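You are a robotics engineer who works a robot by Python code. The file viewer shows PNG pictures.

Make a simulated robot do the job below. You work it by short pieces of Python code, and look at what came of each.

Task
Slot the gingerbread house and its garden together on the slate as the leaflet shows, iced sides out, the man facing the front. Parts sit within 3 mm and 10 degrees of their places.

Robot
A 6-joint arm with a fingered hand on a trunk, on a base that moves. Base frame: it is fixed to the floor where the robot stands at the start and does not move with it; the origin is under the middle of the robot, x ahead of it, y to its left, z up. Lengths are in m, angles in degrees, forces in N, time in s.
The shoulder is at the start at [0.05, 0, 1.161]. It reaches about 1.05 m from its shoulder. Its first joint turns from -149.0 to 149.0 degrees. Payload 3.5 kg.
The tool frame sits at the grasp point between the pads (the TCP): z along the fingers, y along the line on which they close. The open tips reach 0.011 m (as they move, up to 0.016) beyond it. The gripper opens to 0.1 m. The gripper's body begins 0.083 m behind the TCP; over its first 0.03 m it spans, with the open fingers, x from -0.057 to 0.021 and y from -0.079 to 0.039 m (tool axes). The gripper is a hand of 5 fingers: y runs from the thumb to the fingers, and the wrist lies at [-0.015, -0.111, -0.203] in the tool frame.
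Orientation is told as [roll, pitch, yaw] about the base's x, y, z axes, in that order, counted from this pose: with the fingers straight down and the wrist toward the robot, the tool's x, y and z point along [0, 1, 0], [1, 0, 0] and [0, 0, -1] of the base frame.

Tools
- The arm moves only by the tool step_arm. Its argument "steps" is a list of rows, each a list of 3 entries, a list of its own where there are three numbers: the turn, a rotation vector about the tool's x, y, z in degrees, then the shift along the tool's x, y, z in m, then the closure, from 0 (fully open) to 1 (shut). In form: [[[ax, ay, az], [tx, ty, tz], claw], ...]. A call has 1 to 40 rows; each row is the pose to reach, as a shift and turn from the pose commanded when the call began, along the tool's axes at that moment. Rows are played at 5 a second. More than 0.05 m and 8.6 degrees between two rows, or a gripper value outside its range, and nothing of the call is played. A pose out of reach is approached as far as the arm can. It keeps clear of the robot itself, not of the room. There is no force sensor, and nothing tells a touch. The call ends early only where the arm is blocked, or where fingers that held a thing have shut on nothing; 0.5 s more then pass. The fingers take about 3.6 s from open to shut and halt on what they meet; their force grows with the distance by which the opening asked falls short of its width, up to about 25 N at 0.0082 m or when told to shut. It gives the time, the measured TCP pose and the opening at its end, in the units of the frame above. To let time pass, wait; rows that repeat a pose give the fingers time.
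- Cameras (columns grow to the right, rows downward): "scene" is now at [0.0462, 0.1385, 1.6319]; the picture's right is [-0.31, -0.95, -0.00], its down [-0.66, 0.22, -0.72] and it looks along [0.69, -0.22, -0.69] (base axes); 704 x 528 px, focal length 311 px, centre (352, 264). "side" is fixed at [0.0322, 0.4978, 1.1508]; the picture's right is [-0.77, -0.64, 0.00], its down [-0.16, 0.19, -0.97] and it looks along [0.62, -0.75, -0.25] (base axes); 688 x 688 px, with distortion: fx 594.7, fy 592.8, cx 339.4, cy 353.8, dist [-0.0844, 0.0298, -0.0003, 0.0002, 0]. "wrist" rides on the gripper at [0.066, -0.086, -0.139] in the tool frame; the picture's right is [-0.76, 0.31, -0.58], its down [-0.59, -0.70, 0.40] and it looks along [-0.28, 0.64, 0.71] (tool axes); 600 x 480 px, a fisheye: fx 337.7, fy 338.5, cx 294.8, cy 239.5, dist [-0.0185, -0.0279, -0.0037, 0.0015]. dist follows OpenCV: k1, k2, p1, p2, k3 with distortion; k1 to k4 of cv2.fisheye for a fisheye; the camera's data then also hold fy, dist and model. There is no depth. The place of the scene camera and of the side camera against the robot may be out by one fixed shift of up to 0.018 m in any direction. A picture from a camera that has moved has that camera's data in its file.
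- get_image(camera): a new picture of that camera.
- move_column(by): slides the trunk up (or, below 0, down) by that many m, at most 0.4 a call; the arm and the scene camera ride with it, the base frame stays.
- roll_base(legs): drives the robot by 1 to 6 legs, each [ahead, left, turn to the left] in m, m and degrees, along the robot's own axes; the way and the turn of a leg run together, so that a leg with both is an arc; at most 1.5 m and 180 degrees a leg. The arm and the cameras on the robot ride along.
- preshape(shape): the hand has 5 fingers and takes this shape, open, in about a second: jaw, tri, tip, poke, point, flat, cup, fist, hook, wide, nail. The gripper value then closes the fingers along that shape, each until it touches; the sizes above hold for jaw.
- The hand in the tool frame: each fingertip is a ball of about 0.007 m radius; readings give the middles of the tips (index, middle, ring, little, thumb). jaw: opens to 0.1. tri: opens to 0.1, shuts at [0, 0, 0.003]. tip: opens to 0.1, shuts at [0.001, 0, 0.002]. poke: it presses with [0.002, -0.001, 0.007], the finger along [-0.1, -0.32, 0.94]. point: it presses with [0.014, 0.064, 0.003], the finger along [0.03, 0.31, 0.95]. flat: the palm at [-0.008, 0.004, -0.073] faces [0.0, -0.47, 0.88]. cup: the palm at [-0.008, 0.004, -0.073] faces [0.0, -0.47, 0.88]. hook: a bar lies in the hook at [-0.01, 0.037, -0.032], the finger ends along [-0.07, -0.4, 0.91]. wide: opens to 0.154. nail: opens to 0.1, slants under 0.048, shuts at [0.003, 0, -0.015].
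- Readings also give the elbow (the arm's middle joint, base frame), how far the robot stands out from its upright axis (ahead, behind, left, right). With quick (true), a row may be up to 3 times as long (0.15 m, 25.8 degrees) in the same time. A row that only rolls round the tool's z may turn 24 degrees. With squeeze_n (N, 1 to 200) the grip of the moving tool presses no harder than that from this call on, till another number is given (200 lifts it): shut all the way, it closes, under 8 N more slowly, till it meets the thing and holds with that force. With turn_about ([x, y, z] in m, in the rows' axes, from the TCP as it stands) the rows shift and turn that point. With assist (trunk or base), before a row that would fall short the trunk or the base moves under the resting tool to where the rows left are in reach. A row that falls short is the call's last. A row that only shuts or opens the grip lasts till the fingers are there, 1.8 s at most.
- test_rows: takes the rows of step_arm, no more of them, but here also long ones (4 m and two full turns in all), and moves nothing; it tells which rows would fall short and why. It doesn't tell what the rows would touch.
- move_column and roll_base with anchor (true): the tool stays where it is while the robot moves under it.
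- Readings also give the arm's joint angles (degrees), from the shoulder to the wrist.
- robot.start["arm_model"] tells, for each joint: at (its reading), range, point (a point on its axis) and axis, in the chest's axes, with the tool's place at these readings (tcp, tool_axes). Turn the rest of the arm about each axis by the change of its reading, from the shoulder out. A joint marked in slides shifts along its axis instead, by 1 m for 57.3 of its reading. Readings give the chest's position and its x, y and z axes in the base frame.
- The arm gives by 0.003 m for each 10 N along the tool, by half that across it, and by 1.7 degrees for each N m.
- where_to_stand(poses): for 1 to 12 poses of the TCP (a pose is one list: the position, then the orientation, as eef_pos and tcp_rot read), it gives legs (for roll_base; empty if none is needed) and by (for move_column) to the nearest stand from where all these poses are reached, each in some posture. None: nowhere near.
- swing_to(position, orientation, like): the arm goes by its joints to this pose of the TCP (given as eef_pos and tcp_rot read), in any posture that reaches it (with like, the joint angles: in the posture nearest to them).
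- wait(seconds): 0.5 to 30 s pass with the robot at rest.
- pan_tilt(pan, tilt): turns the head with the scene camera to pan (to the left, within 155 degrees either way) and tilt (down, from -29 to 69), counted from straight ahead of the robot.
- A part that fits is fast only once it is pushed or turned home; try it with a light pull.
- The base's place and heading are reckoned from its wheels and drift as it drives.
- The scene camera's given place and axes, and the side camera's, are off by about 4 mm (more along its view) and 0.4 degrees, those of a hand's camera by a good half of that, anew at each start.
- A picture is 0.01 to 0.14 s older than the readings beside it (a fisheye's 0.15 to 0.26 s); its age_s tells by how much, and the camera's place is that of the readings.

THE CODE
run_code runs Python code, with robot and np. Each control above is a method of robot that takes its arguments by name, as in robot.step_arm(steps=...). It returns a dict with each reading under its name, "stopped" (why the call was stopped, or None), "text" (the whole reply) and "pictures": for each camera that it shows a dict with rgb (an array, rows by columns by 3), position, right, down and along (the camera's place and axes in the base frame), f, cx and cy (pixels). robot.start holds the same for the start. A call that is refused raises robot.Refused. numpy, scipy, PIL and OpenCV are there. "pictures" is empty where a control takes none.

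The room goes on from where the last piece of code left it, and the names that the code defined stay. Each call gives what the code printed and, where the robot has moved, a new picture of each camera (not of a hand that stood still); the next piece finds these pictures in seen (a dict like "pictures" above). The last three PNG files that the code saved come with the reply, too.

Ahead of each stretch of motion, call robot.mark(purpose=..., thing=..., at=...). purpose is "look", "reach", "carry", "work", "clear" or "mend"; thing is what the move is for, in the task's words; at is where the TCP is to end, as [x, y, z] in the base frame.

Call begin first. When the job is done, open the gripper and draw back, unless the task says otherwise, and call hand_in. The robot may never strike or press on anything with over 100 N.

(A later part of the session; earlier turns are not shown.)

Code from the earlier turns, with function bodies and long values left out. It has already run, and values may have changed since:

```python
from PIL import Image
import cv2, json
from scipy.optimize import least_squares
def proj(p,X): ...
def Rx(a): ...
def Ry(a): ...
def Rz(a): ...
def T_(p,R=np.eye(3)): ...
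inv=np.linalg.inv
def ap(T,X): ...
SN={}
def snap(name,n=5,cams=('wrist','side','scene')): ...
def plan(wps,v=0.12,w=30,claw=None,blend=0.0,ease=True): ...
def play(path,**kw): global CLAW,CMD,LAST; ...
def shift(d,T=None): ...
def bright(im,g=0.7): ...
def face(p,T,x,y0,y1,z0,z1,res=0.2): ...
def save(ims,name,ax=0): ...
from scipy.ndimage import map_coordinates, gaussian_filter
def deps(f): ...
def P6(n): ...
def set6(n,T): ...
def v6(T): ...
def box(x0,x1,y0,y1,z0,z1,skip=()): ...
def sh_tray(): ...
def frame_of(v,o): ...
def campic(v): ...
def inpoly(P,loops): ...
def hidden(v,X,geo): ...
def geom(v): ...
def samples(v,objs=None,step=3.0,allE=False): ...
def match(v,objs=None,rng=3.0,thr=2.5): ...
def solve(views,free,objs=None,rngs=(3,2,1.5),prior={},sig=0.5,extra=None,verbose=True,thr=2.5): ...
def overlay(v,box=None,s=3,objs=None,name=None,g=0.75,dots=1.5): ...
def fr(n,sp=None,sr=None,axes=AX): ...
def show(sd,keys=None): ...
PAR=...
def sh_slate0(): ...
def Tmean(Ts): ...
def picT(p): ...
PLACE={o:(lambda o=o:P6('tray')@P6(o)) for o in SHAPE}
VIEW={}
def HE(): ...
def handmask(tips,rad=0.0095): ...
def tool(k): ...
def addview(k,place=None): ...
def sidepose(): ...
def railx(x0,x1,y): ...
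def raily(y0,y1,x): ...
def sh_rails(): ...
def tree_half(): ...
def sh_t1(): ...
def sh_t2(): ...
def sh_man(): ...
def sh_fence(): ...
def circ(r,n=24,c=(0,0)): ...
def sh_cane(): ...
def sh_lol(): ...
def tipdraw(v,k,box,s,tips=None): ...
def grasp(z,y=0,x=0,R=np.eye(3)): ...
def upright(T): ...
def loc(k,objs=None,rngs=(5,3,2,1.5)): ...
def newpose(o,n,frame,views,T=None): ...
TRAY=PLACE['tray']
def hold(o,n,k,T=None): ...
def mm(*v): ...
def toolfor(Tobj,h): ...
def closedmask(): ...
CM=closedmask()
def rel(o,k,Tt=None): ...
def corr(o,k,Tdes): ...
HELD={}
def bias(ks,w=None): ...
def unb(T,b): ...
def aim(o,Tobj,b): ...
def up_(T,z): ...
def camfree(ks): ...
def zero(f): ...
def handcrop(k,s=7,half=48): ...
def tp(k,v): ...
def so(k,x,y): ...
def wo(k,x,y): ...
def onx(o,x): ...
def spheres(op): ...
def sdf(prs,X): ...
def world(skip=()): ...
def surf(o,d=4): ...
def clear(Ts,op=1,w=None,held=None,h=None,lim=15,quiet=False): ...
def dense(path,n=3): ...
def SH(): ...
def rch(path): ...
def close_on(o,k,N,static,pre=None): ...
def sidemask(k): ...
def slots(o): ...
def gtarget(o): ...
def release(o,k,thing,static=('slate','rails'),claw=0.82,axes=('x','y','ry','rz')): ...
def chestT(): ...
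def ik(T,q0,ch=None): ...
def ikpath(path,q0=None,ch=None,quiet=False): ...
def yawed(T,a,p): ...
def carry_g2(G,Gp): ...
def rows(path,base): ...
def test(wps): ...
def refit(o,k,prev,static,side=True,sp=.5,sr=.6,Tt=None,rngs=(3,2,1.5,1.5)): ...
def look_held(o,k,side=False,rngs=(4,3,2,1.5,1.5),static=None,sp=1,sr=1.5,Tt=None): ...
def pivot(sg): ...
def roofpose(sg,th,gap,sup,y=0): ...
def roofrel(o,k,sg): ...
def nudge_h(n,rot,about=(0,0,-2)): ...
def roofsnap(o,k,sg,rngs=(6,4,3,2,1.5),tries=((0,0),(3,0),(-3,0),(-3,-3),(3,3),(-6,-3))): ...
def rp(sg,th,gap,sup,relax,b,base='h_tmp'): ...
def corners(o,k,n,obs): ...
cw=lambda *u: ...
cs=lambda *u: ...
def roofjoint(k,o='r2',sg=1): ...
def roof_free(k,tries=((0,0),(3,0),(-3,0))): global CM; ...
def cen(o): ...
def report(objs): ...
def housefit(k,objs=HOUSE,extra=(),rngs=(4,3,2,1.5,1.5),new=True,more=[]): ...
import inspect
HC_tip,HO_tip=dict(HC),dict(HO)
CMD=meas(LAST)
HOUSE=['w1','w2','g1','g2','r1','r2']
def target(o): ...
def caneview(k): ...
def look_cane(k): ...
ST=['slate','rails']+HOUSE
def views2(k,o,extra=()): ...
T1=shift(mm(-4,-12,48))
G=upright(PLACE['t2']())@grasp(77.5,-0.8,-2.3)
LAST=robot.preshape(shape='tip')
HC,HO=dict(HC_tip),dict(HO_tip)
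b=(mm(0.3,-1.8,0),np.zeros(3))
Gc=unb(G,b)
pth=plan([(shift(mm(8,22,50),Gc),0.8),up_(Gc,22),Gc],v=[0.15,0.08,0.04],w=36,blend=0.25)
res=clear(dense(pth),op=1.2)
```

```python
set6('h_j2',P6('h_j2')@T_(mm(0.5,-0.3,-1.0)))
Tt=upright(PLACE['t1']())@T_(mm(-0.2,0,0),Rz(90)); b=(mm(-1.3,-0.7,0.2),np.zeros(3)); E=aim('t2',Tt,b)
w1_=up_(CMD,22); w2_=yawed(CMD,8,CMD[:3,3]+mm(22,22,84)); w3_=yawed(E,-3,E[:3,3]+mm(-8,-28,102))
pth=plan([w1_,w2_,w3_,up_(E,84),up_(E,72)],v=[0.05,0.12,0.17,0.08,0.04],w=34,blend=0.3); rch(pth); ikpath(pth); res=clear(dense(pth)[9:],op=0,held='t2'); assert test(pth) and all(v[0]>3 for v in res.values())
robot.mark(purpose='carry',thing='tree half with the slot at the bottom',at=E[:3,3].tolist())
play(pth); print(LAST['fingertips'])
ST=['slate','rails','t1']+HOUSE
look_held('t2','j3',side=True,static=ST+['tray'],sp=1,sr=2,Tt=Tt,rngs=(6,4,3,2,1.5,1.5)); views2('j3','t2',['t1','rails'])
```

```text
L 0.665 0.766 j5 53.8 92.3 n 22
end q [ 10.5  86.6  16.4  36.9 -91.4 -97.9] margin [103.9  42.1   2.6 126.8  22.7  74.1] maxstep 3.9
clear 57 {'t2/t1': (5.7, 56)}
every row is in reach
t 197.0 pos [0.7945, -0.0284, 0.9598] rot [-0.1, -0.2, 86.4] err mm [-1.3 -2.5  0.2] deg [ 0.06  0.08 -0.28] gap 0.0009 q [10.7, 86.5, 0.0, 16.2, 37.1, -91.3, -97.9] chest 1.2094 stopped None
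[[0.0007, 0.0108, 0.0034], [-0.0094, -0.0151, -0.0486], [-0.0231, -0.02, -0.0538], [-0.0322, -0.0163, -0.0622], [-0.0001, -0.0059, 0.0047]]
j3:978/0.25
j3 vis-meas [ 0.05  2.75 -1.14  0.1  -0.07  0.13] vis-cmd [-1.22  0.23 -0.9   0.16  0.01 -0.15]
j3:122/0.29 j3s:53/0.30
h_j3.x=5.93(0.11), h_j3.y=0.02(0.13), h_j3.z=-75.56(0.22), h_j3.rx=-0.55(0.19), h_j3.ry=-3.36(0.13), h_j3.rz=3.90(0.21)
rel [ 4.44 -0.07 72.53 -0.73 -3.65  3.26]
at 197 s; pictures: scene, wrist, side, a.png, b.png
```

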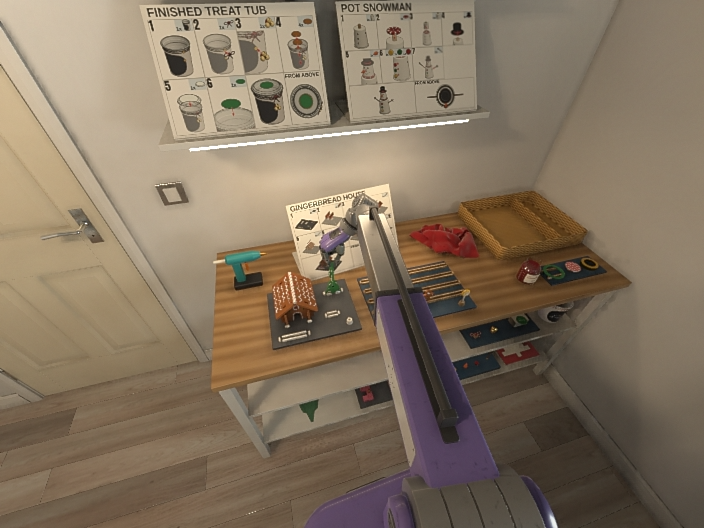

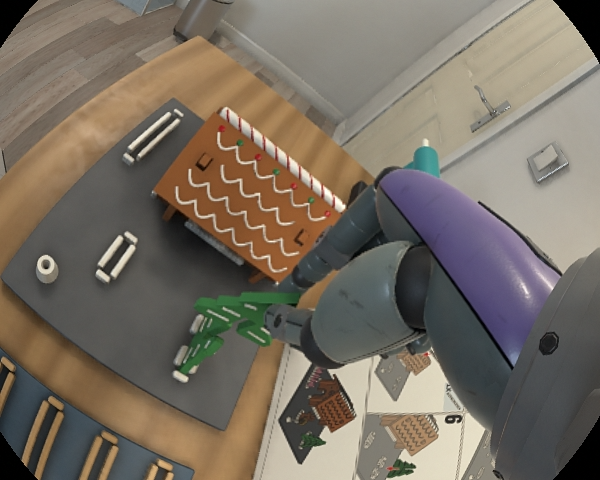

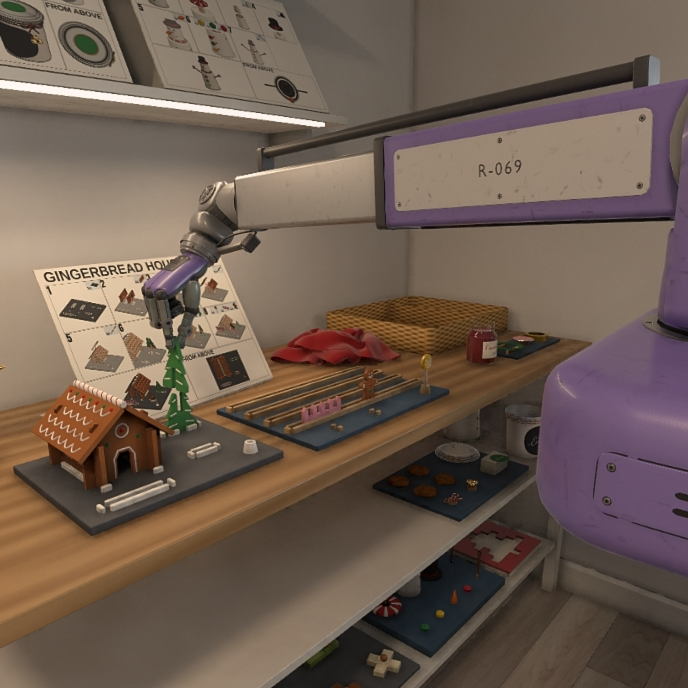

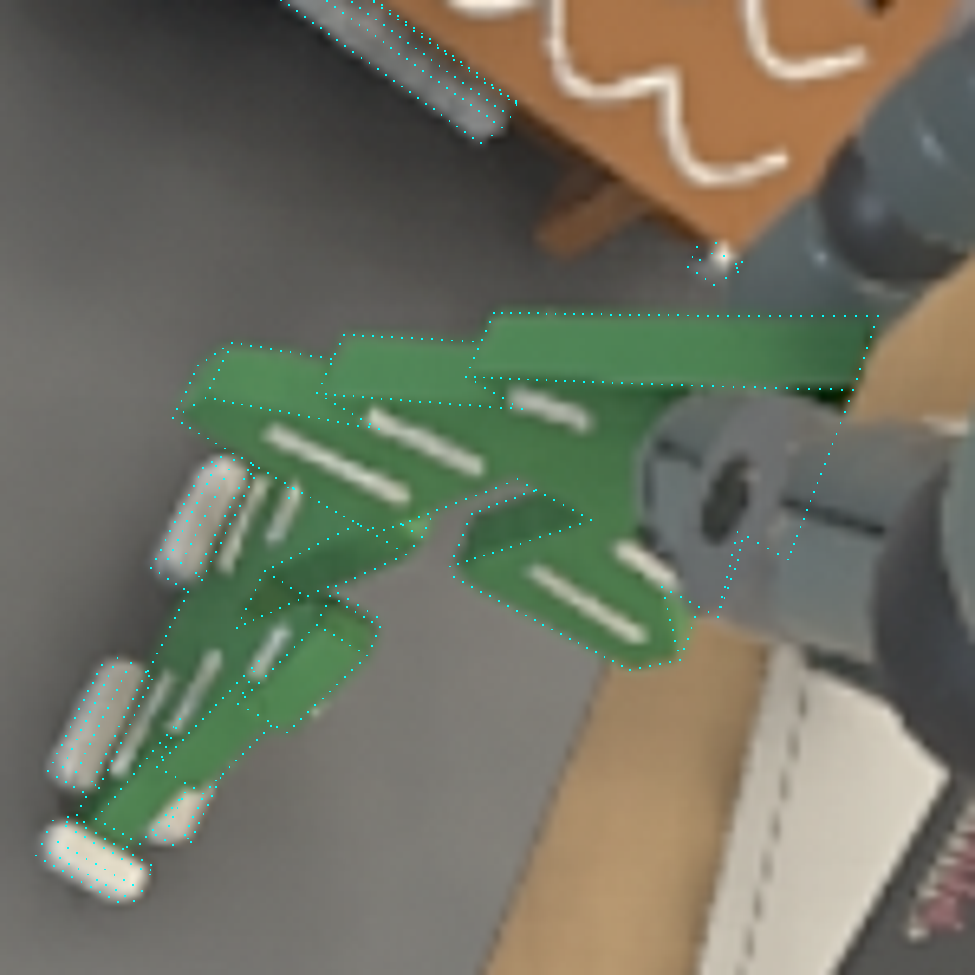

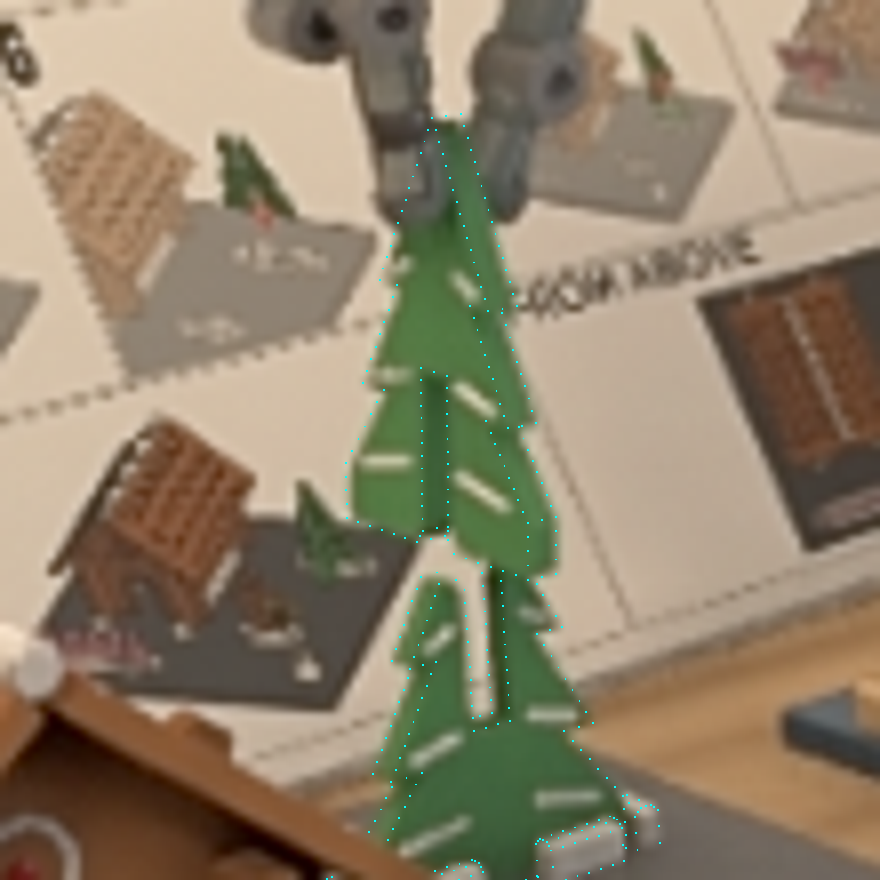

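```python
PAR['p_t1.ry']=0
sd=solve(['i5','i5s','j1s','j3'],fr('p_t1',2,1,['x','y','rz']),objs=['t1'],rngs=(3,2,1.5)); print(rel('t1','j3'))
Tt=upright(PLACE['t1']())@T_(mm(0,0,0),Rz(90)); print(rel('t2','j3',Tt))
b=bias(['j3']); b=(b[0]*0.7+mm(-1.3,-0.7,0.2)*0.3,b[1]); E=aim('t2',Tt,b)
pth=plan([up_(E,69),up_(E,38.5)],v=[0.012,0.03],w=10,blend=0.1); rch(pth); res=clear(dense(pth),op=0,held='t2'); assert test(pth)
play(pth); print(LAST['fingertips'])
look_held('t2','j4',side=True,static=ST+['tray'],sp=.7,sr=1.5,Tt=Tt); views2('j4','t2',['t1','rails'])
```

```text
i5:112/0.35 i5s:34/0.16 j1s:50/0.18 j3:74/0.34
[-0.79 -0.15  0.    0.    0.   -0.28]
[ 4.5  -0.27 72.53 -0.73 -3.65  3.45]
L 0.759 0.763 j5 87.1 90.9 n 9
clear 27 {'t2/t1': (0.8, 13)}
every row is in reach
t 199.2 pos [0.7955, -0.0277, 0.9245] rot [0.4, 3.4, 83.4] err mm [-0.6 -2.4 -1. ] deg [0.16 0.09 0.13] gap 0.0011 q [9.7, 84.4, 0.0, 16.1, 33.7, -87.3, -95.6] chest 1.2094 stopped None
[[0.0007, 0.0108, 0.0034], [-0.0094, -0.0151, -0.0486], [-0.0231, -0.02, -0.0538], [-0.0322, -0.0163, -0.0622], [0.0008, -0.0059, 0.0021]]
j4:1054/0.32
j4 vis-meas [-1.02  0.66  0.89  0.16 -0.09  0.08] vis-cmd [-1.66 -1.77 -0.07  0.32  0.    0.21]
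j4:111/0.20 j4s:42/0.26
h_j4.x=6.45(0.12), h_j4.y=-0.37(0.16), h_j4.z=-76.86(0.25), h_j4.rx=-0.20(0.18), h_j4.ry=-2.80(0.13), h_j4.rz=2.39(0.21)
rel [-1.1  -0.07 37.67  0.27  0.42 -1.14]
at 199 s; pictures: scene, wrist, side, a.png, b.png
```

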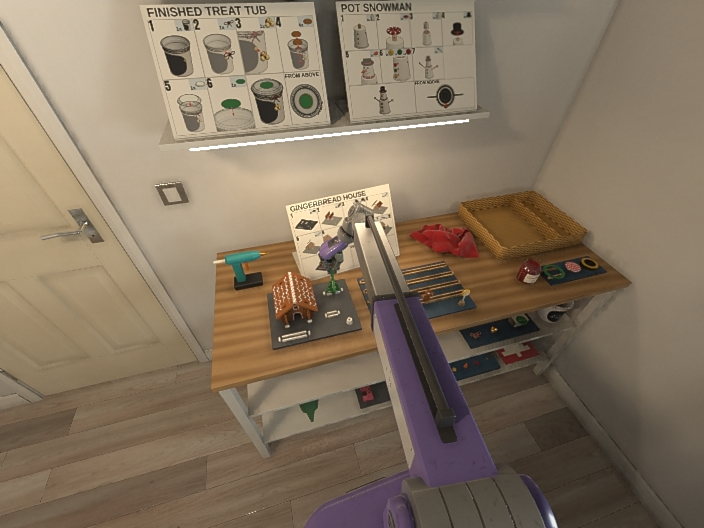

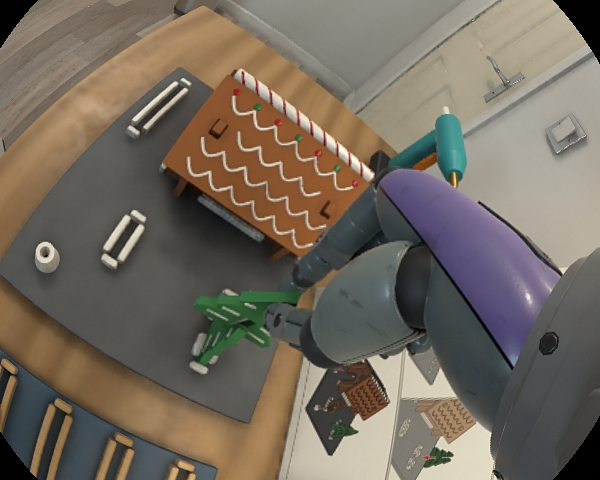

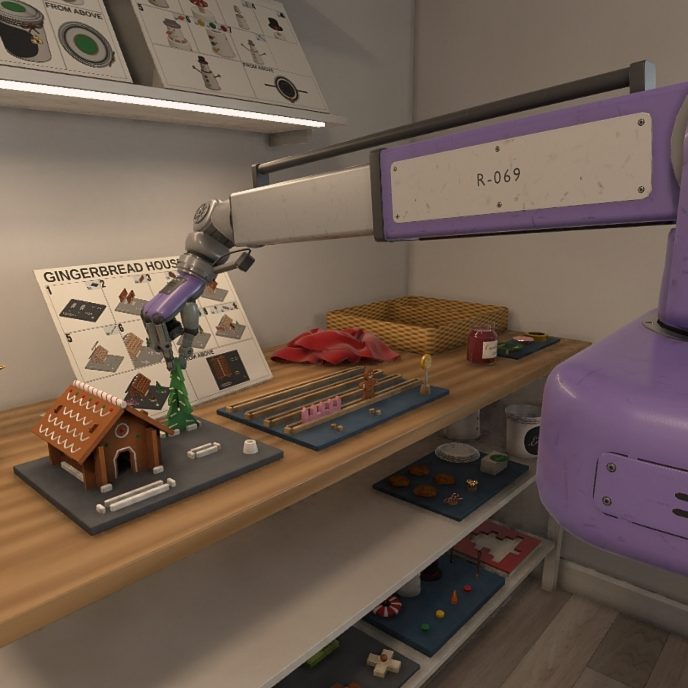

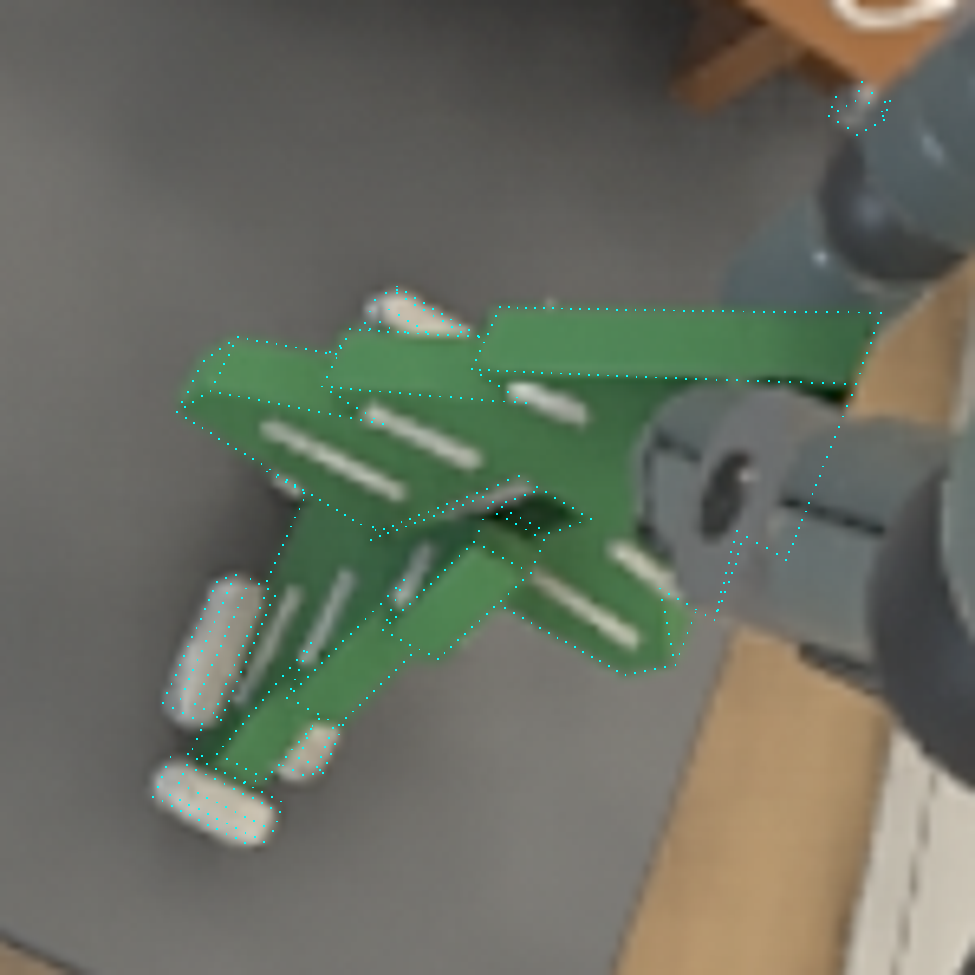

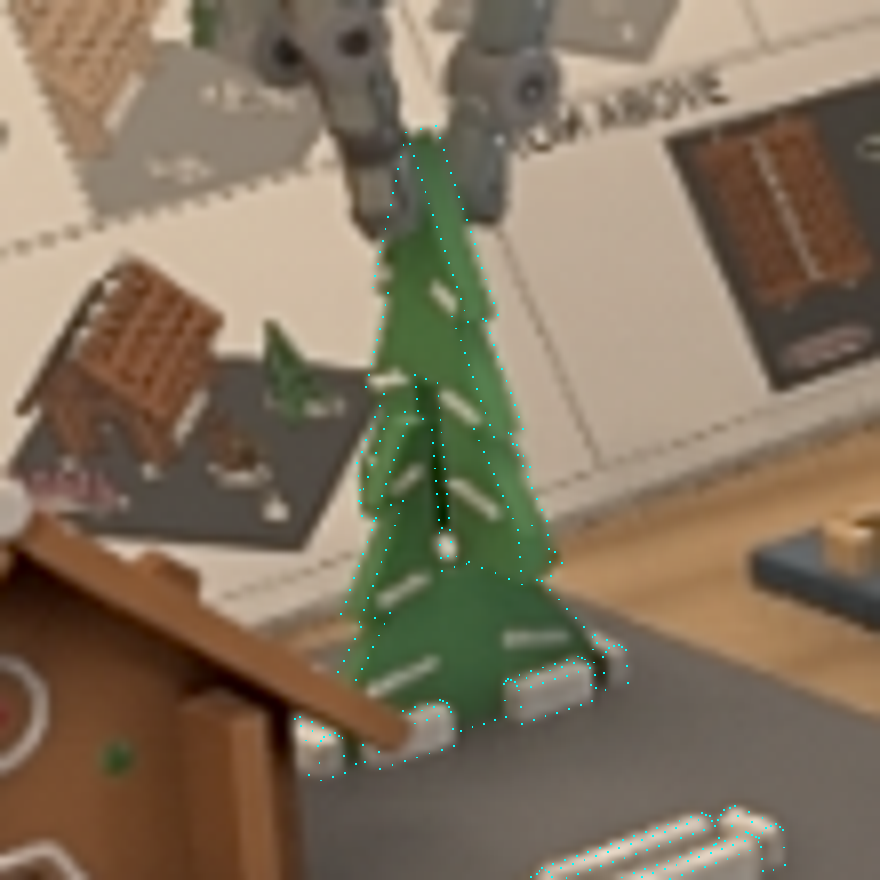

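```python
b=bias(['j3','j4'],[1,4]); E=aim('t2',Tt@T_(mm(0,-0.3,0)),b)
pth=plan([up_(E,36),up_(E,27),up_(E,1.6)],v=[0.01,0.014,0.022],w=8,blend=0.1); rch(pth); res=clear([up_(toolfor(Tt,HELD['t2']),1.6)],op=0,held='t2'); assert test(pth)
play(pth); print(LAST['fingertips'])
look_held('t2','j5',side=True,static=['slate','rails','tray']+HOUSE,sp=.7,sr=1.5,Tt=Tt); views2('j5','t2',['t1','rails'])
```

```text
L 0.762 0.767 j5 85.4 87.4 n 11
clear 1 {'t2/slate': (1.6, 0), 't2/rails': (4.5, 0), 't1': (1.5, 'i3.0', 0), 't2/t1': (0.9, 0), 't2/table': (12.2, 0)}
every row is in reach
t 201.8 pos [0.7933, -0.0266, 0.889] rot [-0.1, 3.1, 84.7] err mm [-2.7 -1.5 -0.5] deg [-0.03 -0.15  0.24] gap 0.0012 q [9.8, 81.7, 0.0, 16.4, 34.1, -85.4, -98.4] chest 1.2094 stopped None
[[0.0007, 0.0108, 0.0034], [-0.0094, -0.0151, -0.0486], [-0.0231, -0.02, -0.0538], [-0.0322, -0.0163, -0.0622], [0.0008, -0.0059, 0.0021]]
j5:1080/0.32
j5 vis-meas [ 1.19  0.64  0.83  0.38 -0.11  0.03] vis-cmd [-1.49 -0.83  0.3   0.35 -0.25  0.26]
j5:100/0.23 j5s:31/0.21
h_j5.x=6.18(0.14), h_j5.y=0.00(0.18), h_j5.z=-76.68(0.26), h_j5.rx=-0.02(0.21), h_j5.ry=-2.70(0.13), h_j5.rz=2.46(0.26)
rel [ 0.4  -0.3   2.33 -0.07  0.01  0.2 ]
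at 202 s; pictures: scene, wrist, side, a.png, b.png
```

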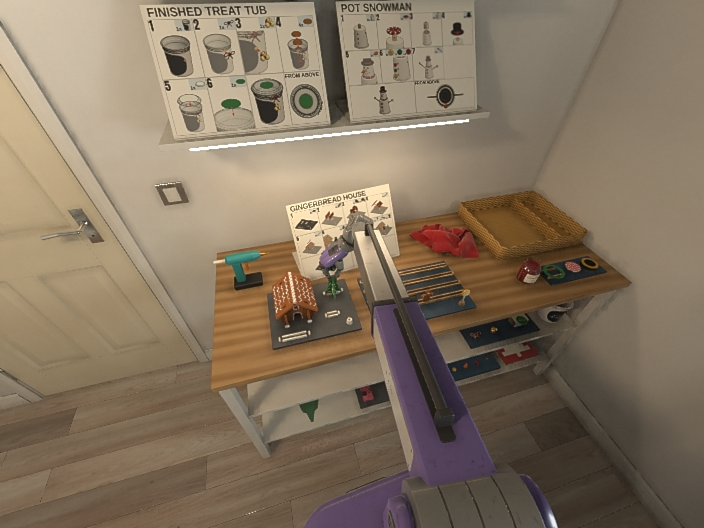

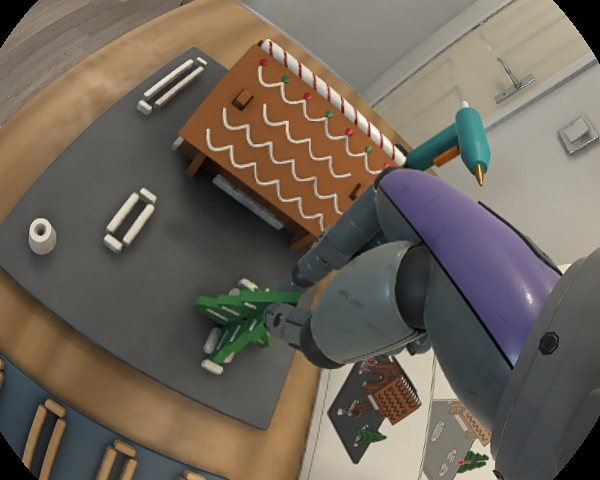

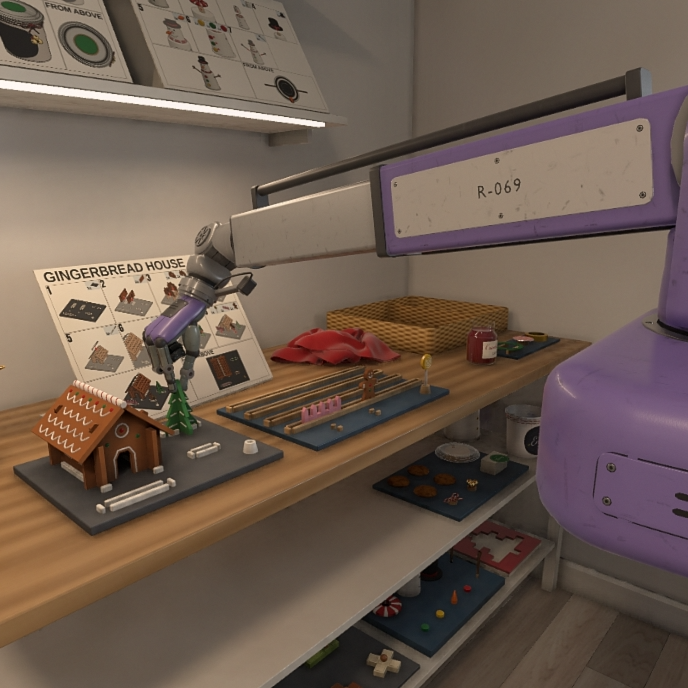

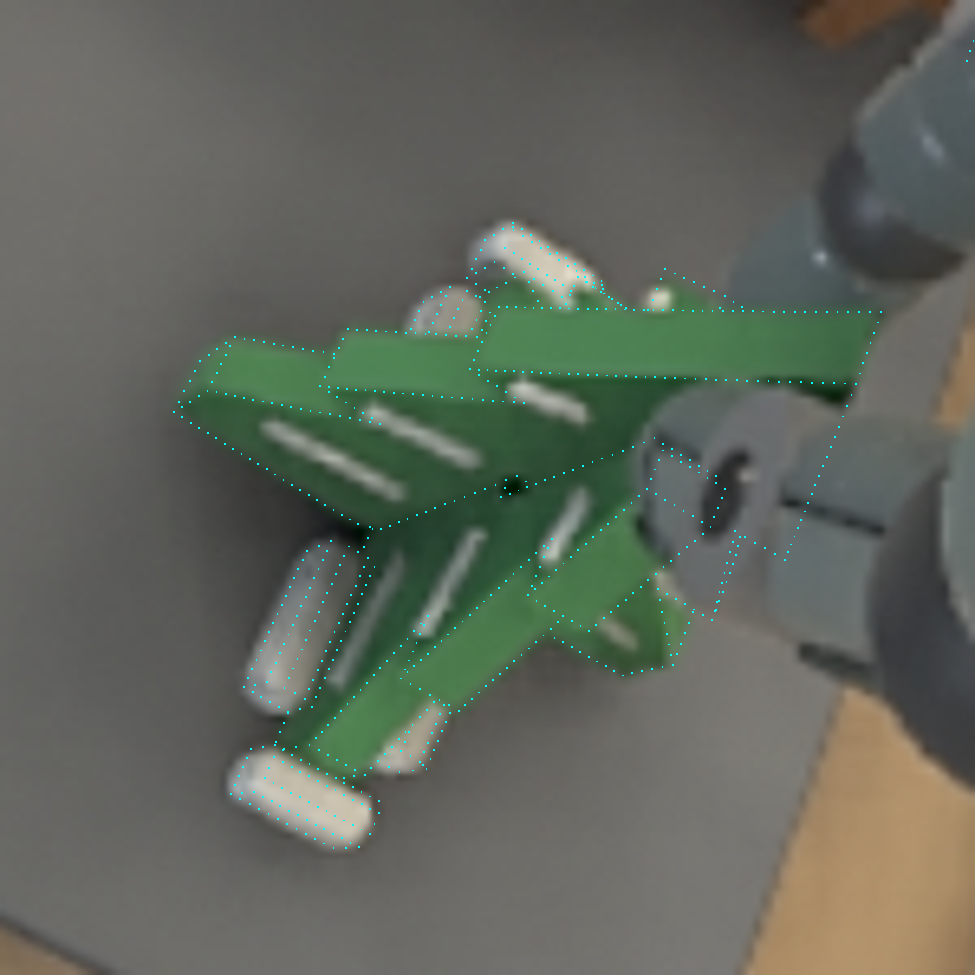

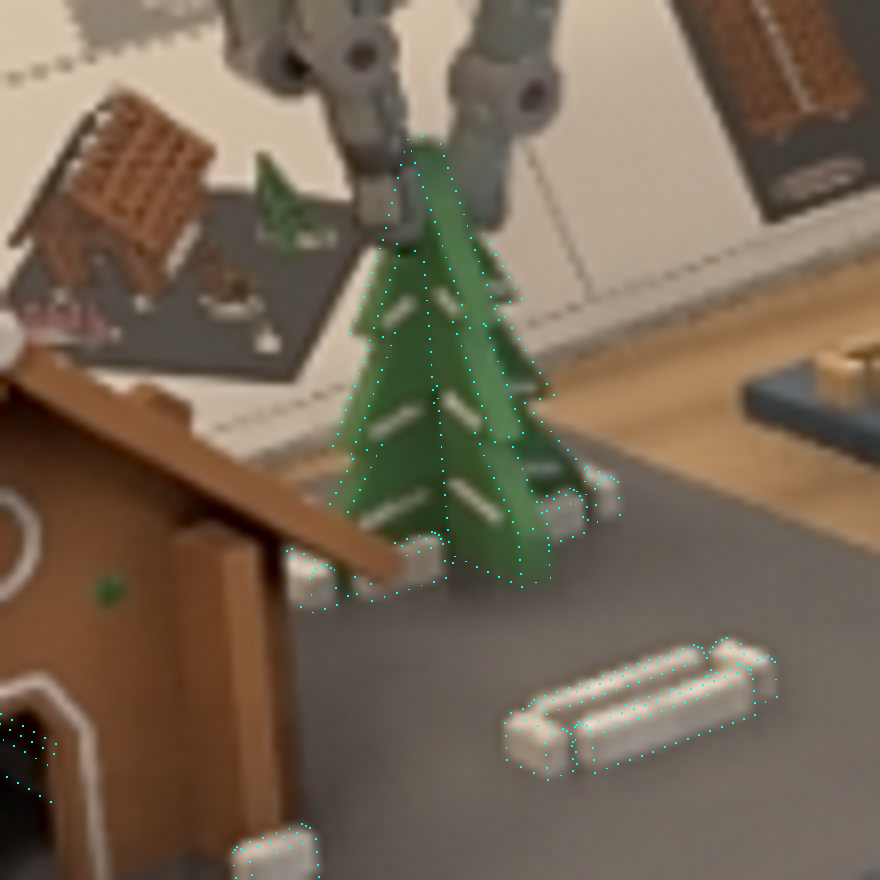

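```python
play([(shift(mm(0,0,-1.3)),1.0)])
release('t2','j6','tree half with the slot at the bottom',static=['slate','rails','tray']+HOUSE,claw=0.8,axes=('x','y','z','ry','rz')); views2('j6','t2',['t1','rails'])
print((ap(inv(PLACE['t2']())@tool('j6'),SN['j6']['tips'])*1000).round(1))
# lollipop in its holder, from the close views
print(deps(PLACE['lol']) if 'deps' in globals() else '')
ims=[face(campic(k),PLACE['lol'](),x,25,-25,-70,20,res=0.15) for k,x in [('j1',0),('j6s',0),('e2',0),('a1',0)]]
save(ims,'c.png',1)
```

```text
t 202.2 pos [0.7944, -0.0255, 0.8881] rot [-0.2, 3.1, 84.7] err mm [-1.6 -0.4 -0.1] deg [-0.04 -0.25  0.24] gap 0.0012 q [9.7, 81.7, 0.0, 16.4, 34.1, -85.3, -98.4] chest 1.2094 stopped None
t 204.0 pos [0.7944, -0.0254, 0.8879] rot [-0.2, 3.1, 84.7] err mm [-1.6 -0.3 -0.3] deg [-0.04 -0.25  0.24] gap 0.0211 q [9.7, 81.6, 0.0, 16.4, 34.1, -85.3, -98.4] chest 1.2094 stopped None
[[-0.0005, 0.0174, 0.0038], [-0.0083, -0.012, -0.0326], [-0.0238, -0.0171, -0.0409], [-0.0329, -0.0157, -0.0502], [0.0002, -0.0176, 0.0036]]
j6:1059/0.32
j6 vis-meas [-0.   -0.05 -0.98  0.39 -0.01  0.03] vis-cmd [-1.59 -0.32 -1.31  0.35 -0.26  0.27]
j6:88/0.23 j6s:31/0.23
placed [-1.28  1.06 -0.76 -0.    1.   -0.48]
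[[ 15.4  -1.3  72.7]
 [-13.2  -7.9 110. ]
 [-18.6 -23.2 118.5]
 [-17.2 -32.4 127.8]
 [-19.5   0.7  74. ]]
{'lol.rz', 'lol.x', 'tray.rx', 'tray.x', 'tray.y', 'tray.rz', 'lol.z', 'lol.rx', 'tray.ry', 'lol.y', 'tray.z', 'lol.ry'}
at 204 s; pictures: scene, wrist, side, a.png, b.png, c.png
```

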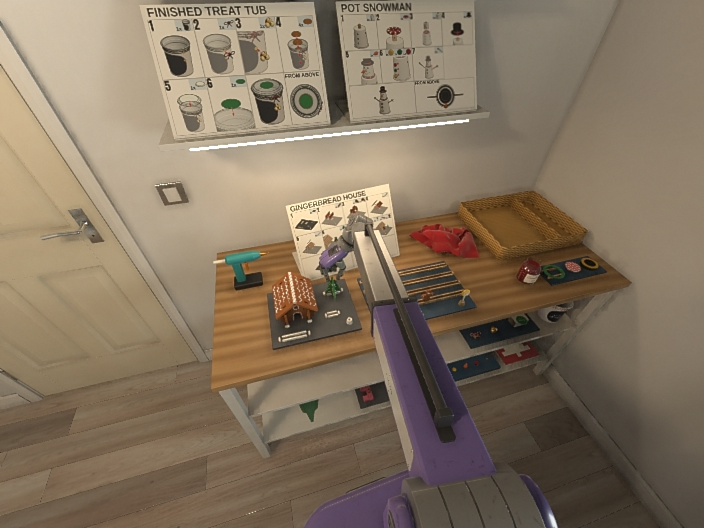

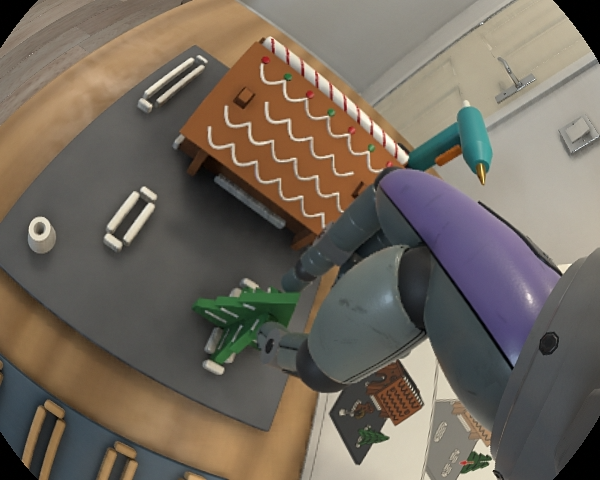

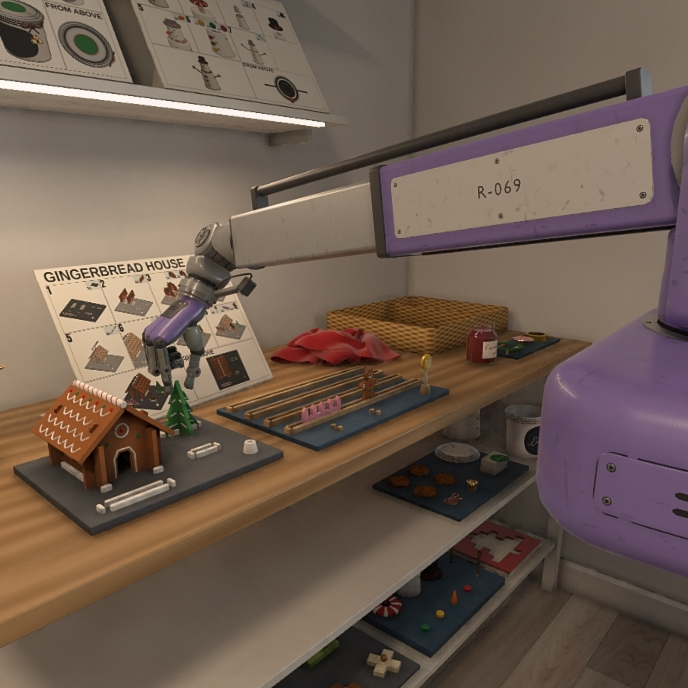

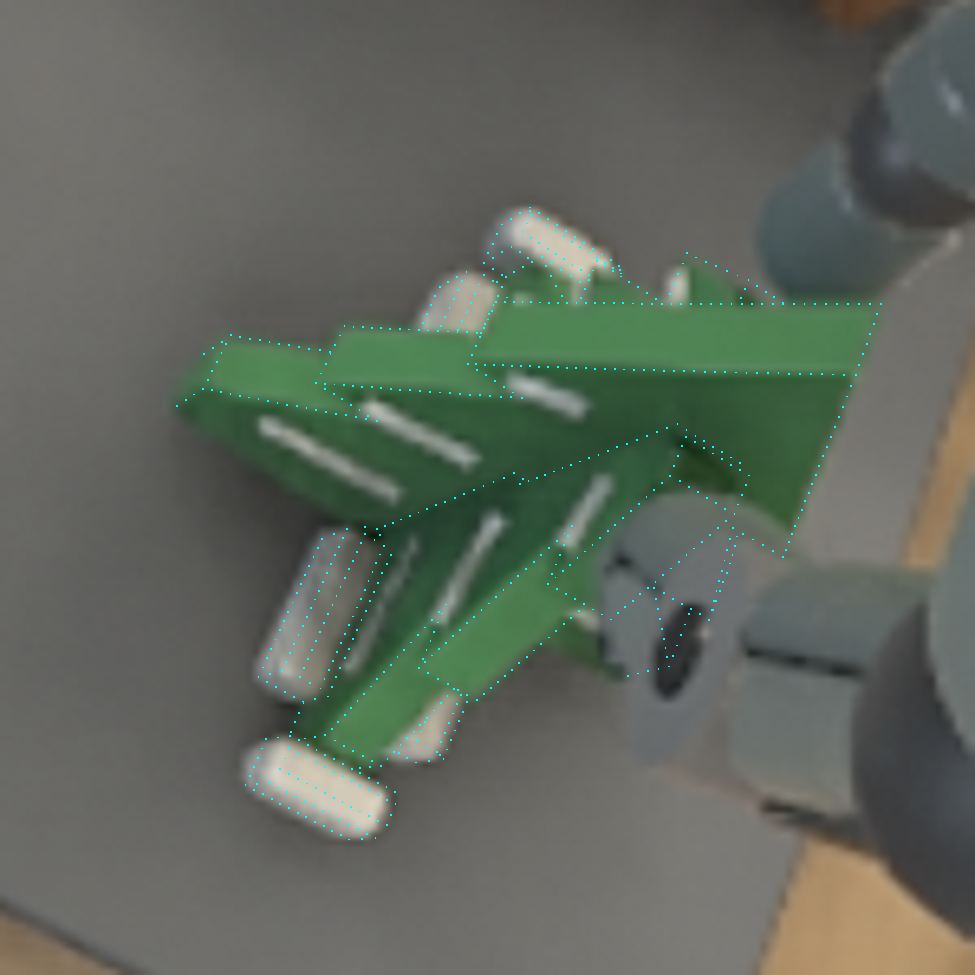

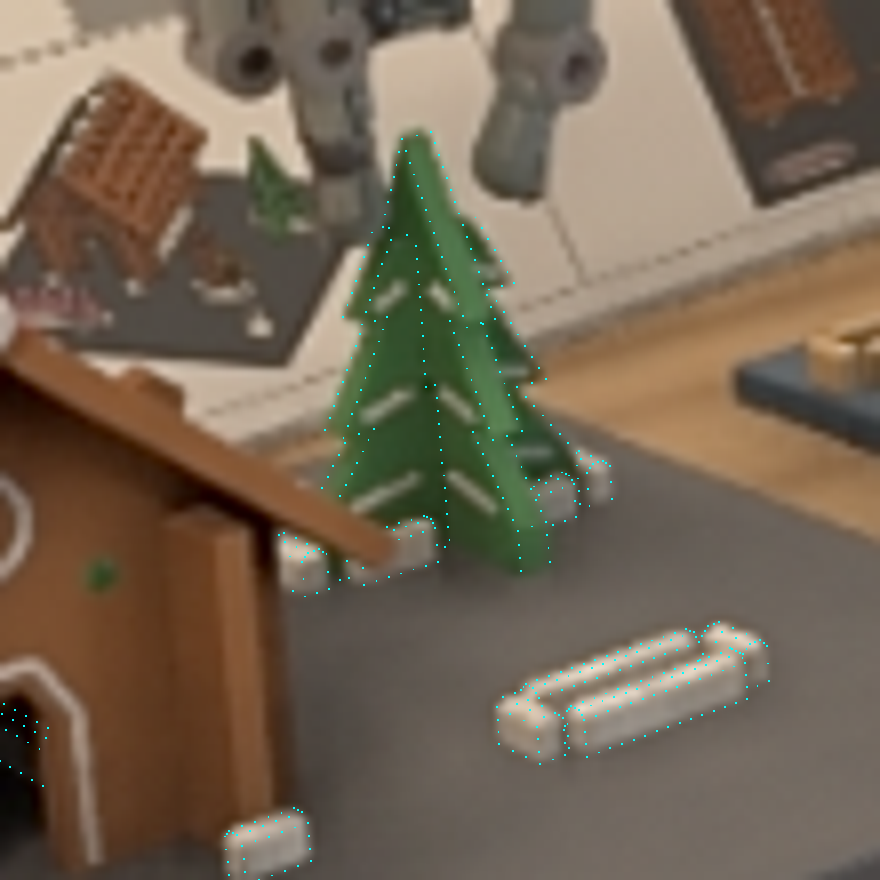

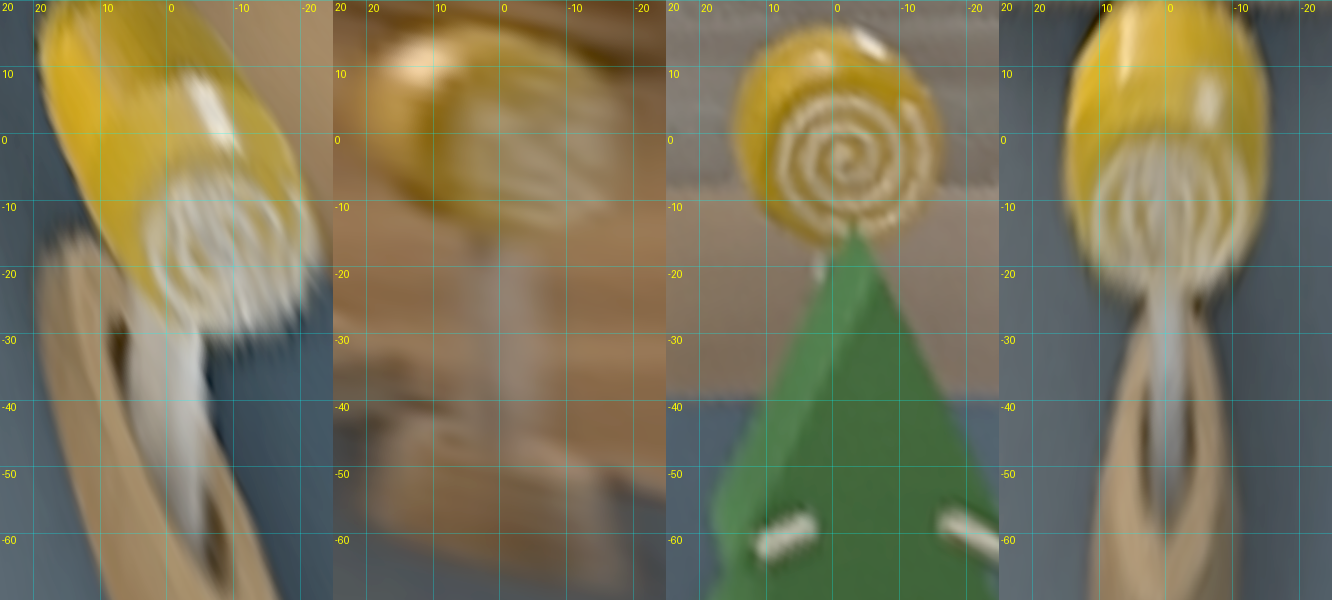

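```python
from scipy.spatial import ConvexHull
LP=dict(R=15.,t=8.,c=2.,r=2.4,L=63.5)
def lolparts(q=None):
    q=q or LP; a=np.arange(32)*2*np.pi/32; c,s=np.cos(a),np.sin(a)
    ring=lambda x,R:np.c_[np.full(32,x),R*c,R*s]
    D=np.r_[ring(-q['t']/2,q['R']-q['c']),ring(-q['t']/2+q['c'],q['R']),ring(q['t']/2-q['c'],q['R']),ring(q['t']/2,q['R']-q['c'])]
    S_=np.r_[np.c_[q['r']*c,q['r']*s,np.full(32,-10.)],np.c_[q['r']*c,q['r']*s,np.full(32,-q['L'])]]
    return [D/1000,S_/1000]
def silsamples(T,v,parts,zmin=-1):
    p=campic(v); U=[proj(p,ap(T,P_)) for P_ in parts]; H=[ConvexHull(u).vertices for u in U]; out=[]; m=VIEW[v].get('mask')
    for j,(u,h) in enumerate(zip(U,H)):
        for a,b_ in zip(h,np.roll(h,-1)):
            e=u[b_]-u[a]; l=np.linalg.norm(e); n=np.array([e[1],-e[0]])/l; k=max(1,int(round(l/1.5)))
            if l<0.5 and a%3: continue
            for s in (np.arange(k)+.5)/k:
                x=u[a]+e*s; z=parts[j][a,2]*(1-s)+parts[j][b_,2]*s
                if z<zmin: continue
                if any(cv2.pointPolygonTest(U[i][H[i]].astype(np.float32),(float(x[0]),float(x[1])),True)>-2 for i in range(len(U)) if i!=j): continue
                hh,ww=p['rgb'].shape[:2]
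                if not(3<x[0]<ww-4 and 3<x[1]<hh-4) or (m is not None and m[int(round(x[1])),int(round(x[0]))]): continue
                out.append((j,a,b_,s,x,n))
    return out
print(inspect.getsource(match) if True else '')
```

```text
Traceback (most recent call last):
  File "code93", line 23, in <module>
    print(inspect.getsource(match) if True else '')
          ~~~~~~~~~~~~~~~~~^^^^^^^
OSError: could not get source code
at 204 s; pictures: none, as the robot has not moved
```

```python
def edges(v,smp,rng):
    p=VIEW[v]['pic']; im=np.asarray(p.get('rgbf',p['rgb']),float); im=np.stack([gaussian_filter(im[...,c],.5) for c in range(3)],-1); out=[]
    ts=np.arange(-rng-.5,rng+.51,.125)
    for j,a,b_,s,x,n in smp:
        q=x+ts[:,None]*n; pr=np.stack([map_coordinates(im[...,c],[q[:,1],q[:,0]],order=1) for c in range(3)],-1)
        g=np.linalg.norm(pr[8:]-pr[:-8],axis=1); t=ts[4:-4]; i=(g*np.exp(-.25*(t/rng)**2)).argmax()
        if g[i]<6 or i in(0,len(g)-1): continue
        w=np.clip(g-.6*g[i],0,None)*(abs(t-t[i])<1.1); out.append((j,a,b_,s,x+n*(w@t)/w.sum(),n))
    return out
def silfit(views,x0,model,sig0,rngs=(3,2,1.5,1.5),zmin=-1):
    "model(x)->(T,parts)"
    x=np.array(x0,float)
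    for rng in rngs:
        T,parts=model(x); Ms={v:edges(v,silsamples(T,v,parts,zmin),rng) for v in views}; ps={v:campic(v) for v in views}
        def res(x,sep=False):
            T,parts=model(x); o=[]
            for v in views:
                U=[proj(ps[v],ap(T,P_)) for P_ in parts]
                o.append(np.array([n@(U[j][a]*(1-s)+U[j][b_]*s-e) for j,a,b_,s,e,n in Ms[v]]))
            return o if sep else np.r_[np.concatenate(o)/.4,(x-np.array(x0))/sig0]
        s=least_squares(res,x,loss='soft_l1',diff_step=None); x=s.x
    print({v:(len(r),round(float(np.median(abs(r))),2)) for v,r in zip(views,res(x,True)) if len(r)})
    sd=np.sqrt(np.diag(np.linalg.inv(s.jac.T@s.jac))); print(x.round(2),sd.round(2)); return x
def sildraw(v,T,h=45,s=7,parts=None,c=-25):
    p=campic(v); u0=proj(p,ap(T,mm(0,0,c)))[0].astype(int)-h
    im=np.array(Image.fromarray(p['rgb']).crop((u0[0],u0[1],u0[0]+2*h,u0[1]+2*h)).resize((2*h*s,2*h*s),Image.BICUBIC)); im=np.ascontiguousarray(bright(im,.8))
    for j,a,b_,t,x,n in silsamples(T,v,parts or lolparts()): cv2.circle(im,tuple(int(round(q)) for q in (x-u0+.5)*s-.5),1,(0,255,255),-1)
    return im
vs=['j1','e2','a1','a2','j6s']
x0=list(v6(PLACE['lol']()))+[15,8,2,2.4]
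mod=lambda x:(T_(np.array(x[:3])/1000,Rz(x[5])@Ry(x[4])@Rx(x[3])),lolparts(dict(R=x[6],t=x[7],c=x[8],r=x[9],L=63.5)))
x=silfit(vs,x0,mod,np.array([2,2,2,2,2,3,2,2,1,1]),zmin=-.044)
Tl,parts=mod(x); print(v6(inv(TRAY())@Tl))
save([np.concatenate([sildraw('j1',Tl,50,6,parts),sildraw('e2',Tl,50,6,parts)],1),np.concatenate([sildraw('a1',Tl,30,10,parts),sildraw('j6s',Tl,30,10,parts)],1)],'a.png')
```

```text
{'j1': (90, 0.13), 'e2': (71, 0.31), 'a1': (63, 0.21), 'a2': (65, 0.15), 'j6s': (46, 0.36)}
[ 600.2  -452.2   871.38   -0.02    0.34   -3.34   14.87    7.89    1.97    2.51] [0.03 0.05 0.08 0.24 0.17 0.24 0.06 0.14 0.12 0.07]
[  24.29 -329.41   63.     -0.02    0.34   -1.03]
at 204 s; pictures: a.png
```

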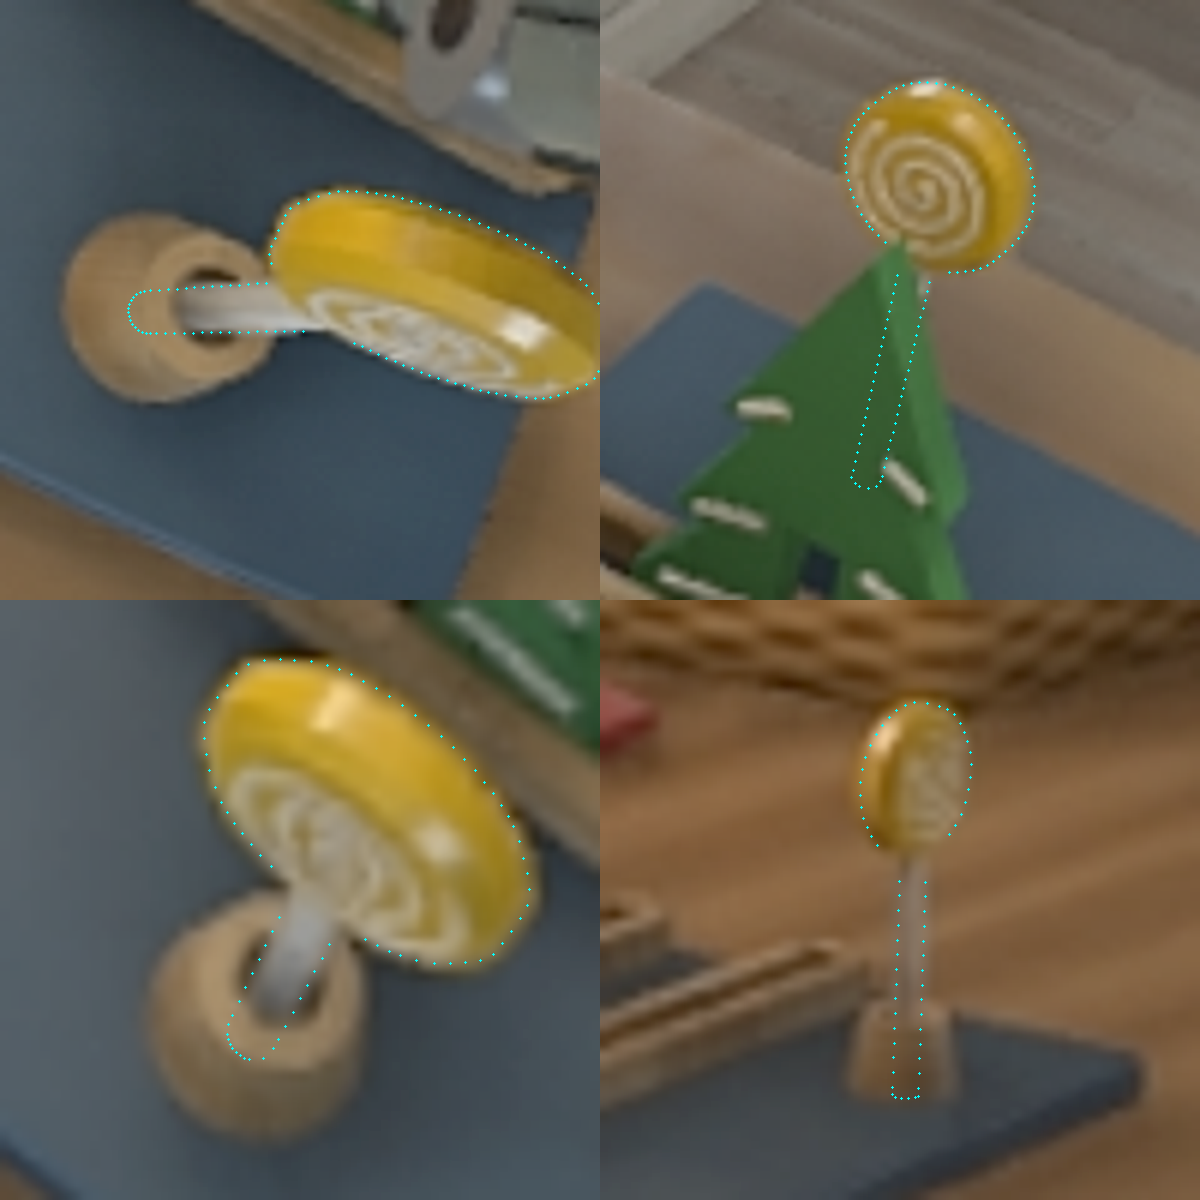

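```python
LP=dict(R=14.9,t=7.9,c=2.,r=2.5,L=63.); PAR.update(lR=14.9,lt=7.9,sR=2.5,sL=63.); set6('lol',inv(TRAY())@Tl)
PAR['p_t2.z']=0; PAR['p_t2.ry']=0; sd=solve(['j6','j6s'],fr('p_t2',2,1,['x','y','rz']),objs=['t2'],rngs=(3,2,1.5)); print(rel('t2','j6'))
G=upright(PLACE['lol']())@grasp(5.5,-0.7,-2.0,Rz(0.6))
b=(mm(0.2,-1.5,-0.3),np.zeros(3)); Gc=unb(G,b)
w1_=up_(CMD,28); w2_=yawed(CMD,-6,CMD[:3,3]+mm(-10,-25,52)); w3_=yawed(Gc,2,Gc[:3,3]+mm(5,14,60)); w4_=up_(Gc,26)
pth=plan([w1_,w2_,w3_,w4_,Gc],v=[0.07,0.12,0.2,0.1,0.045],w=36,blend=0.25); rch(pth); ikpath(pth); res=clear(dense(pth),op=1.2); assert test(pth) and all(v[0]>0 for v in res.values())
robot.mark(purpose='reach',thing='lollipop',at=G[:3,3].tolist())
play(pth); print(LAST['fingertips'])
snap('k1'); addview('k1'); VIEW['k1s']['mask']=sidemask('k1'); loc('k1',objs=['tray','slate','rails','fence','man'])
print((ap(inv(PLACE['lol']())@tool('k1'),SN['k1']['tips'])*1000).round(1))
save([sildraw('k1',PLACE['lol'](),60,6),sildraw('k1s',PLACE['lol'](),36,10)],'a.png',1)
```

```text
j6:101/0.40 j6s:33/0.37
[-0.46  1.32  0.    0.    0.    1.06]
L 0.631 0.766 j5 54.3 86.5 n 21
end q [ 46.8  78.4   9.5  31.2 -54.3 -57.1] margin [100.2  40.4   2.6 129.4  28.4  74.2] maxstep 3.7
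clear 63 {'t1': (3.8, 'i3.0', 0), 't2': (4.3, 'i3.0', 4), 'lol': (3.1, 'i3.0', 57)}
every row is in reach
t 209.4 pos [0.5965, -0.4528, 0.8776] rot [-0.2, 0.0, -2.8] err mm [-1.5 -1.5  0.4] deg [-0.2   0.01 -0.06] gap 0.0209 q [46.8, 78.5, 0.0, 9.5, 30.8, -54.3, -56.9] chest 1.2094 stopped None
[[-0.0005, 0.0174, 0.0038], [-0.0083, -0.012, -0.0326], [-0.0238, -0.0171, -0.0409], [-0.0331, -0.0152, -0.049], [0.0002, -0.0176, 0.0036]]
k1:540/0.16
k1 vis-meas [ 0.92 -0.75 -0.38  0.13  0.14  0.18] vis-cmd [-0.55 -2.27  0.04 -0.07  0.15  0.12]
[[ 14.7  -1.8   2.1]
 [-14.7  -9.9  38.4]
 [-19.7 -25.5  46.7]
 [-17.7 -34.7  54.8]
 [-20.3  -1.5   2.2]]
at 209 s; pictures: scene, wrist, side, a.png
```

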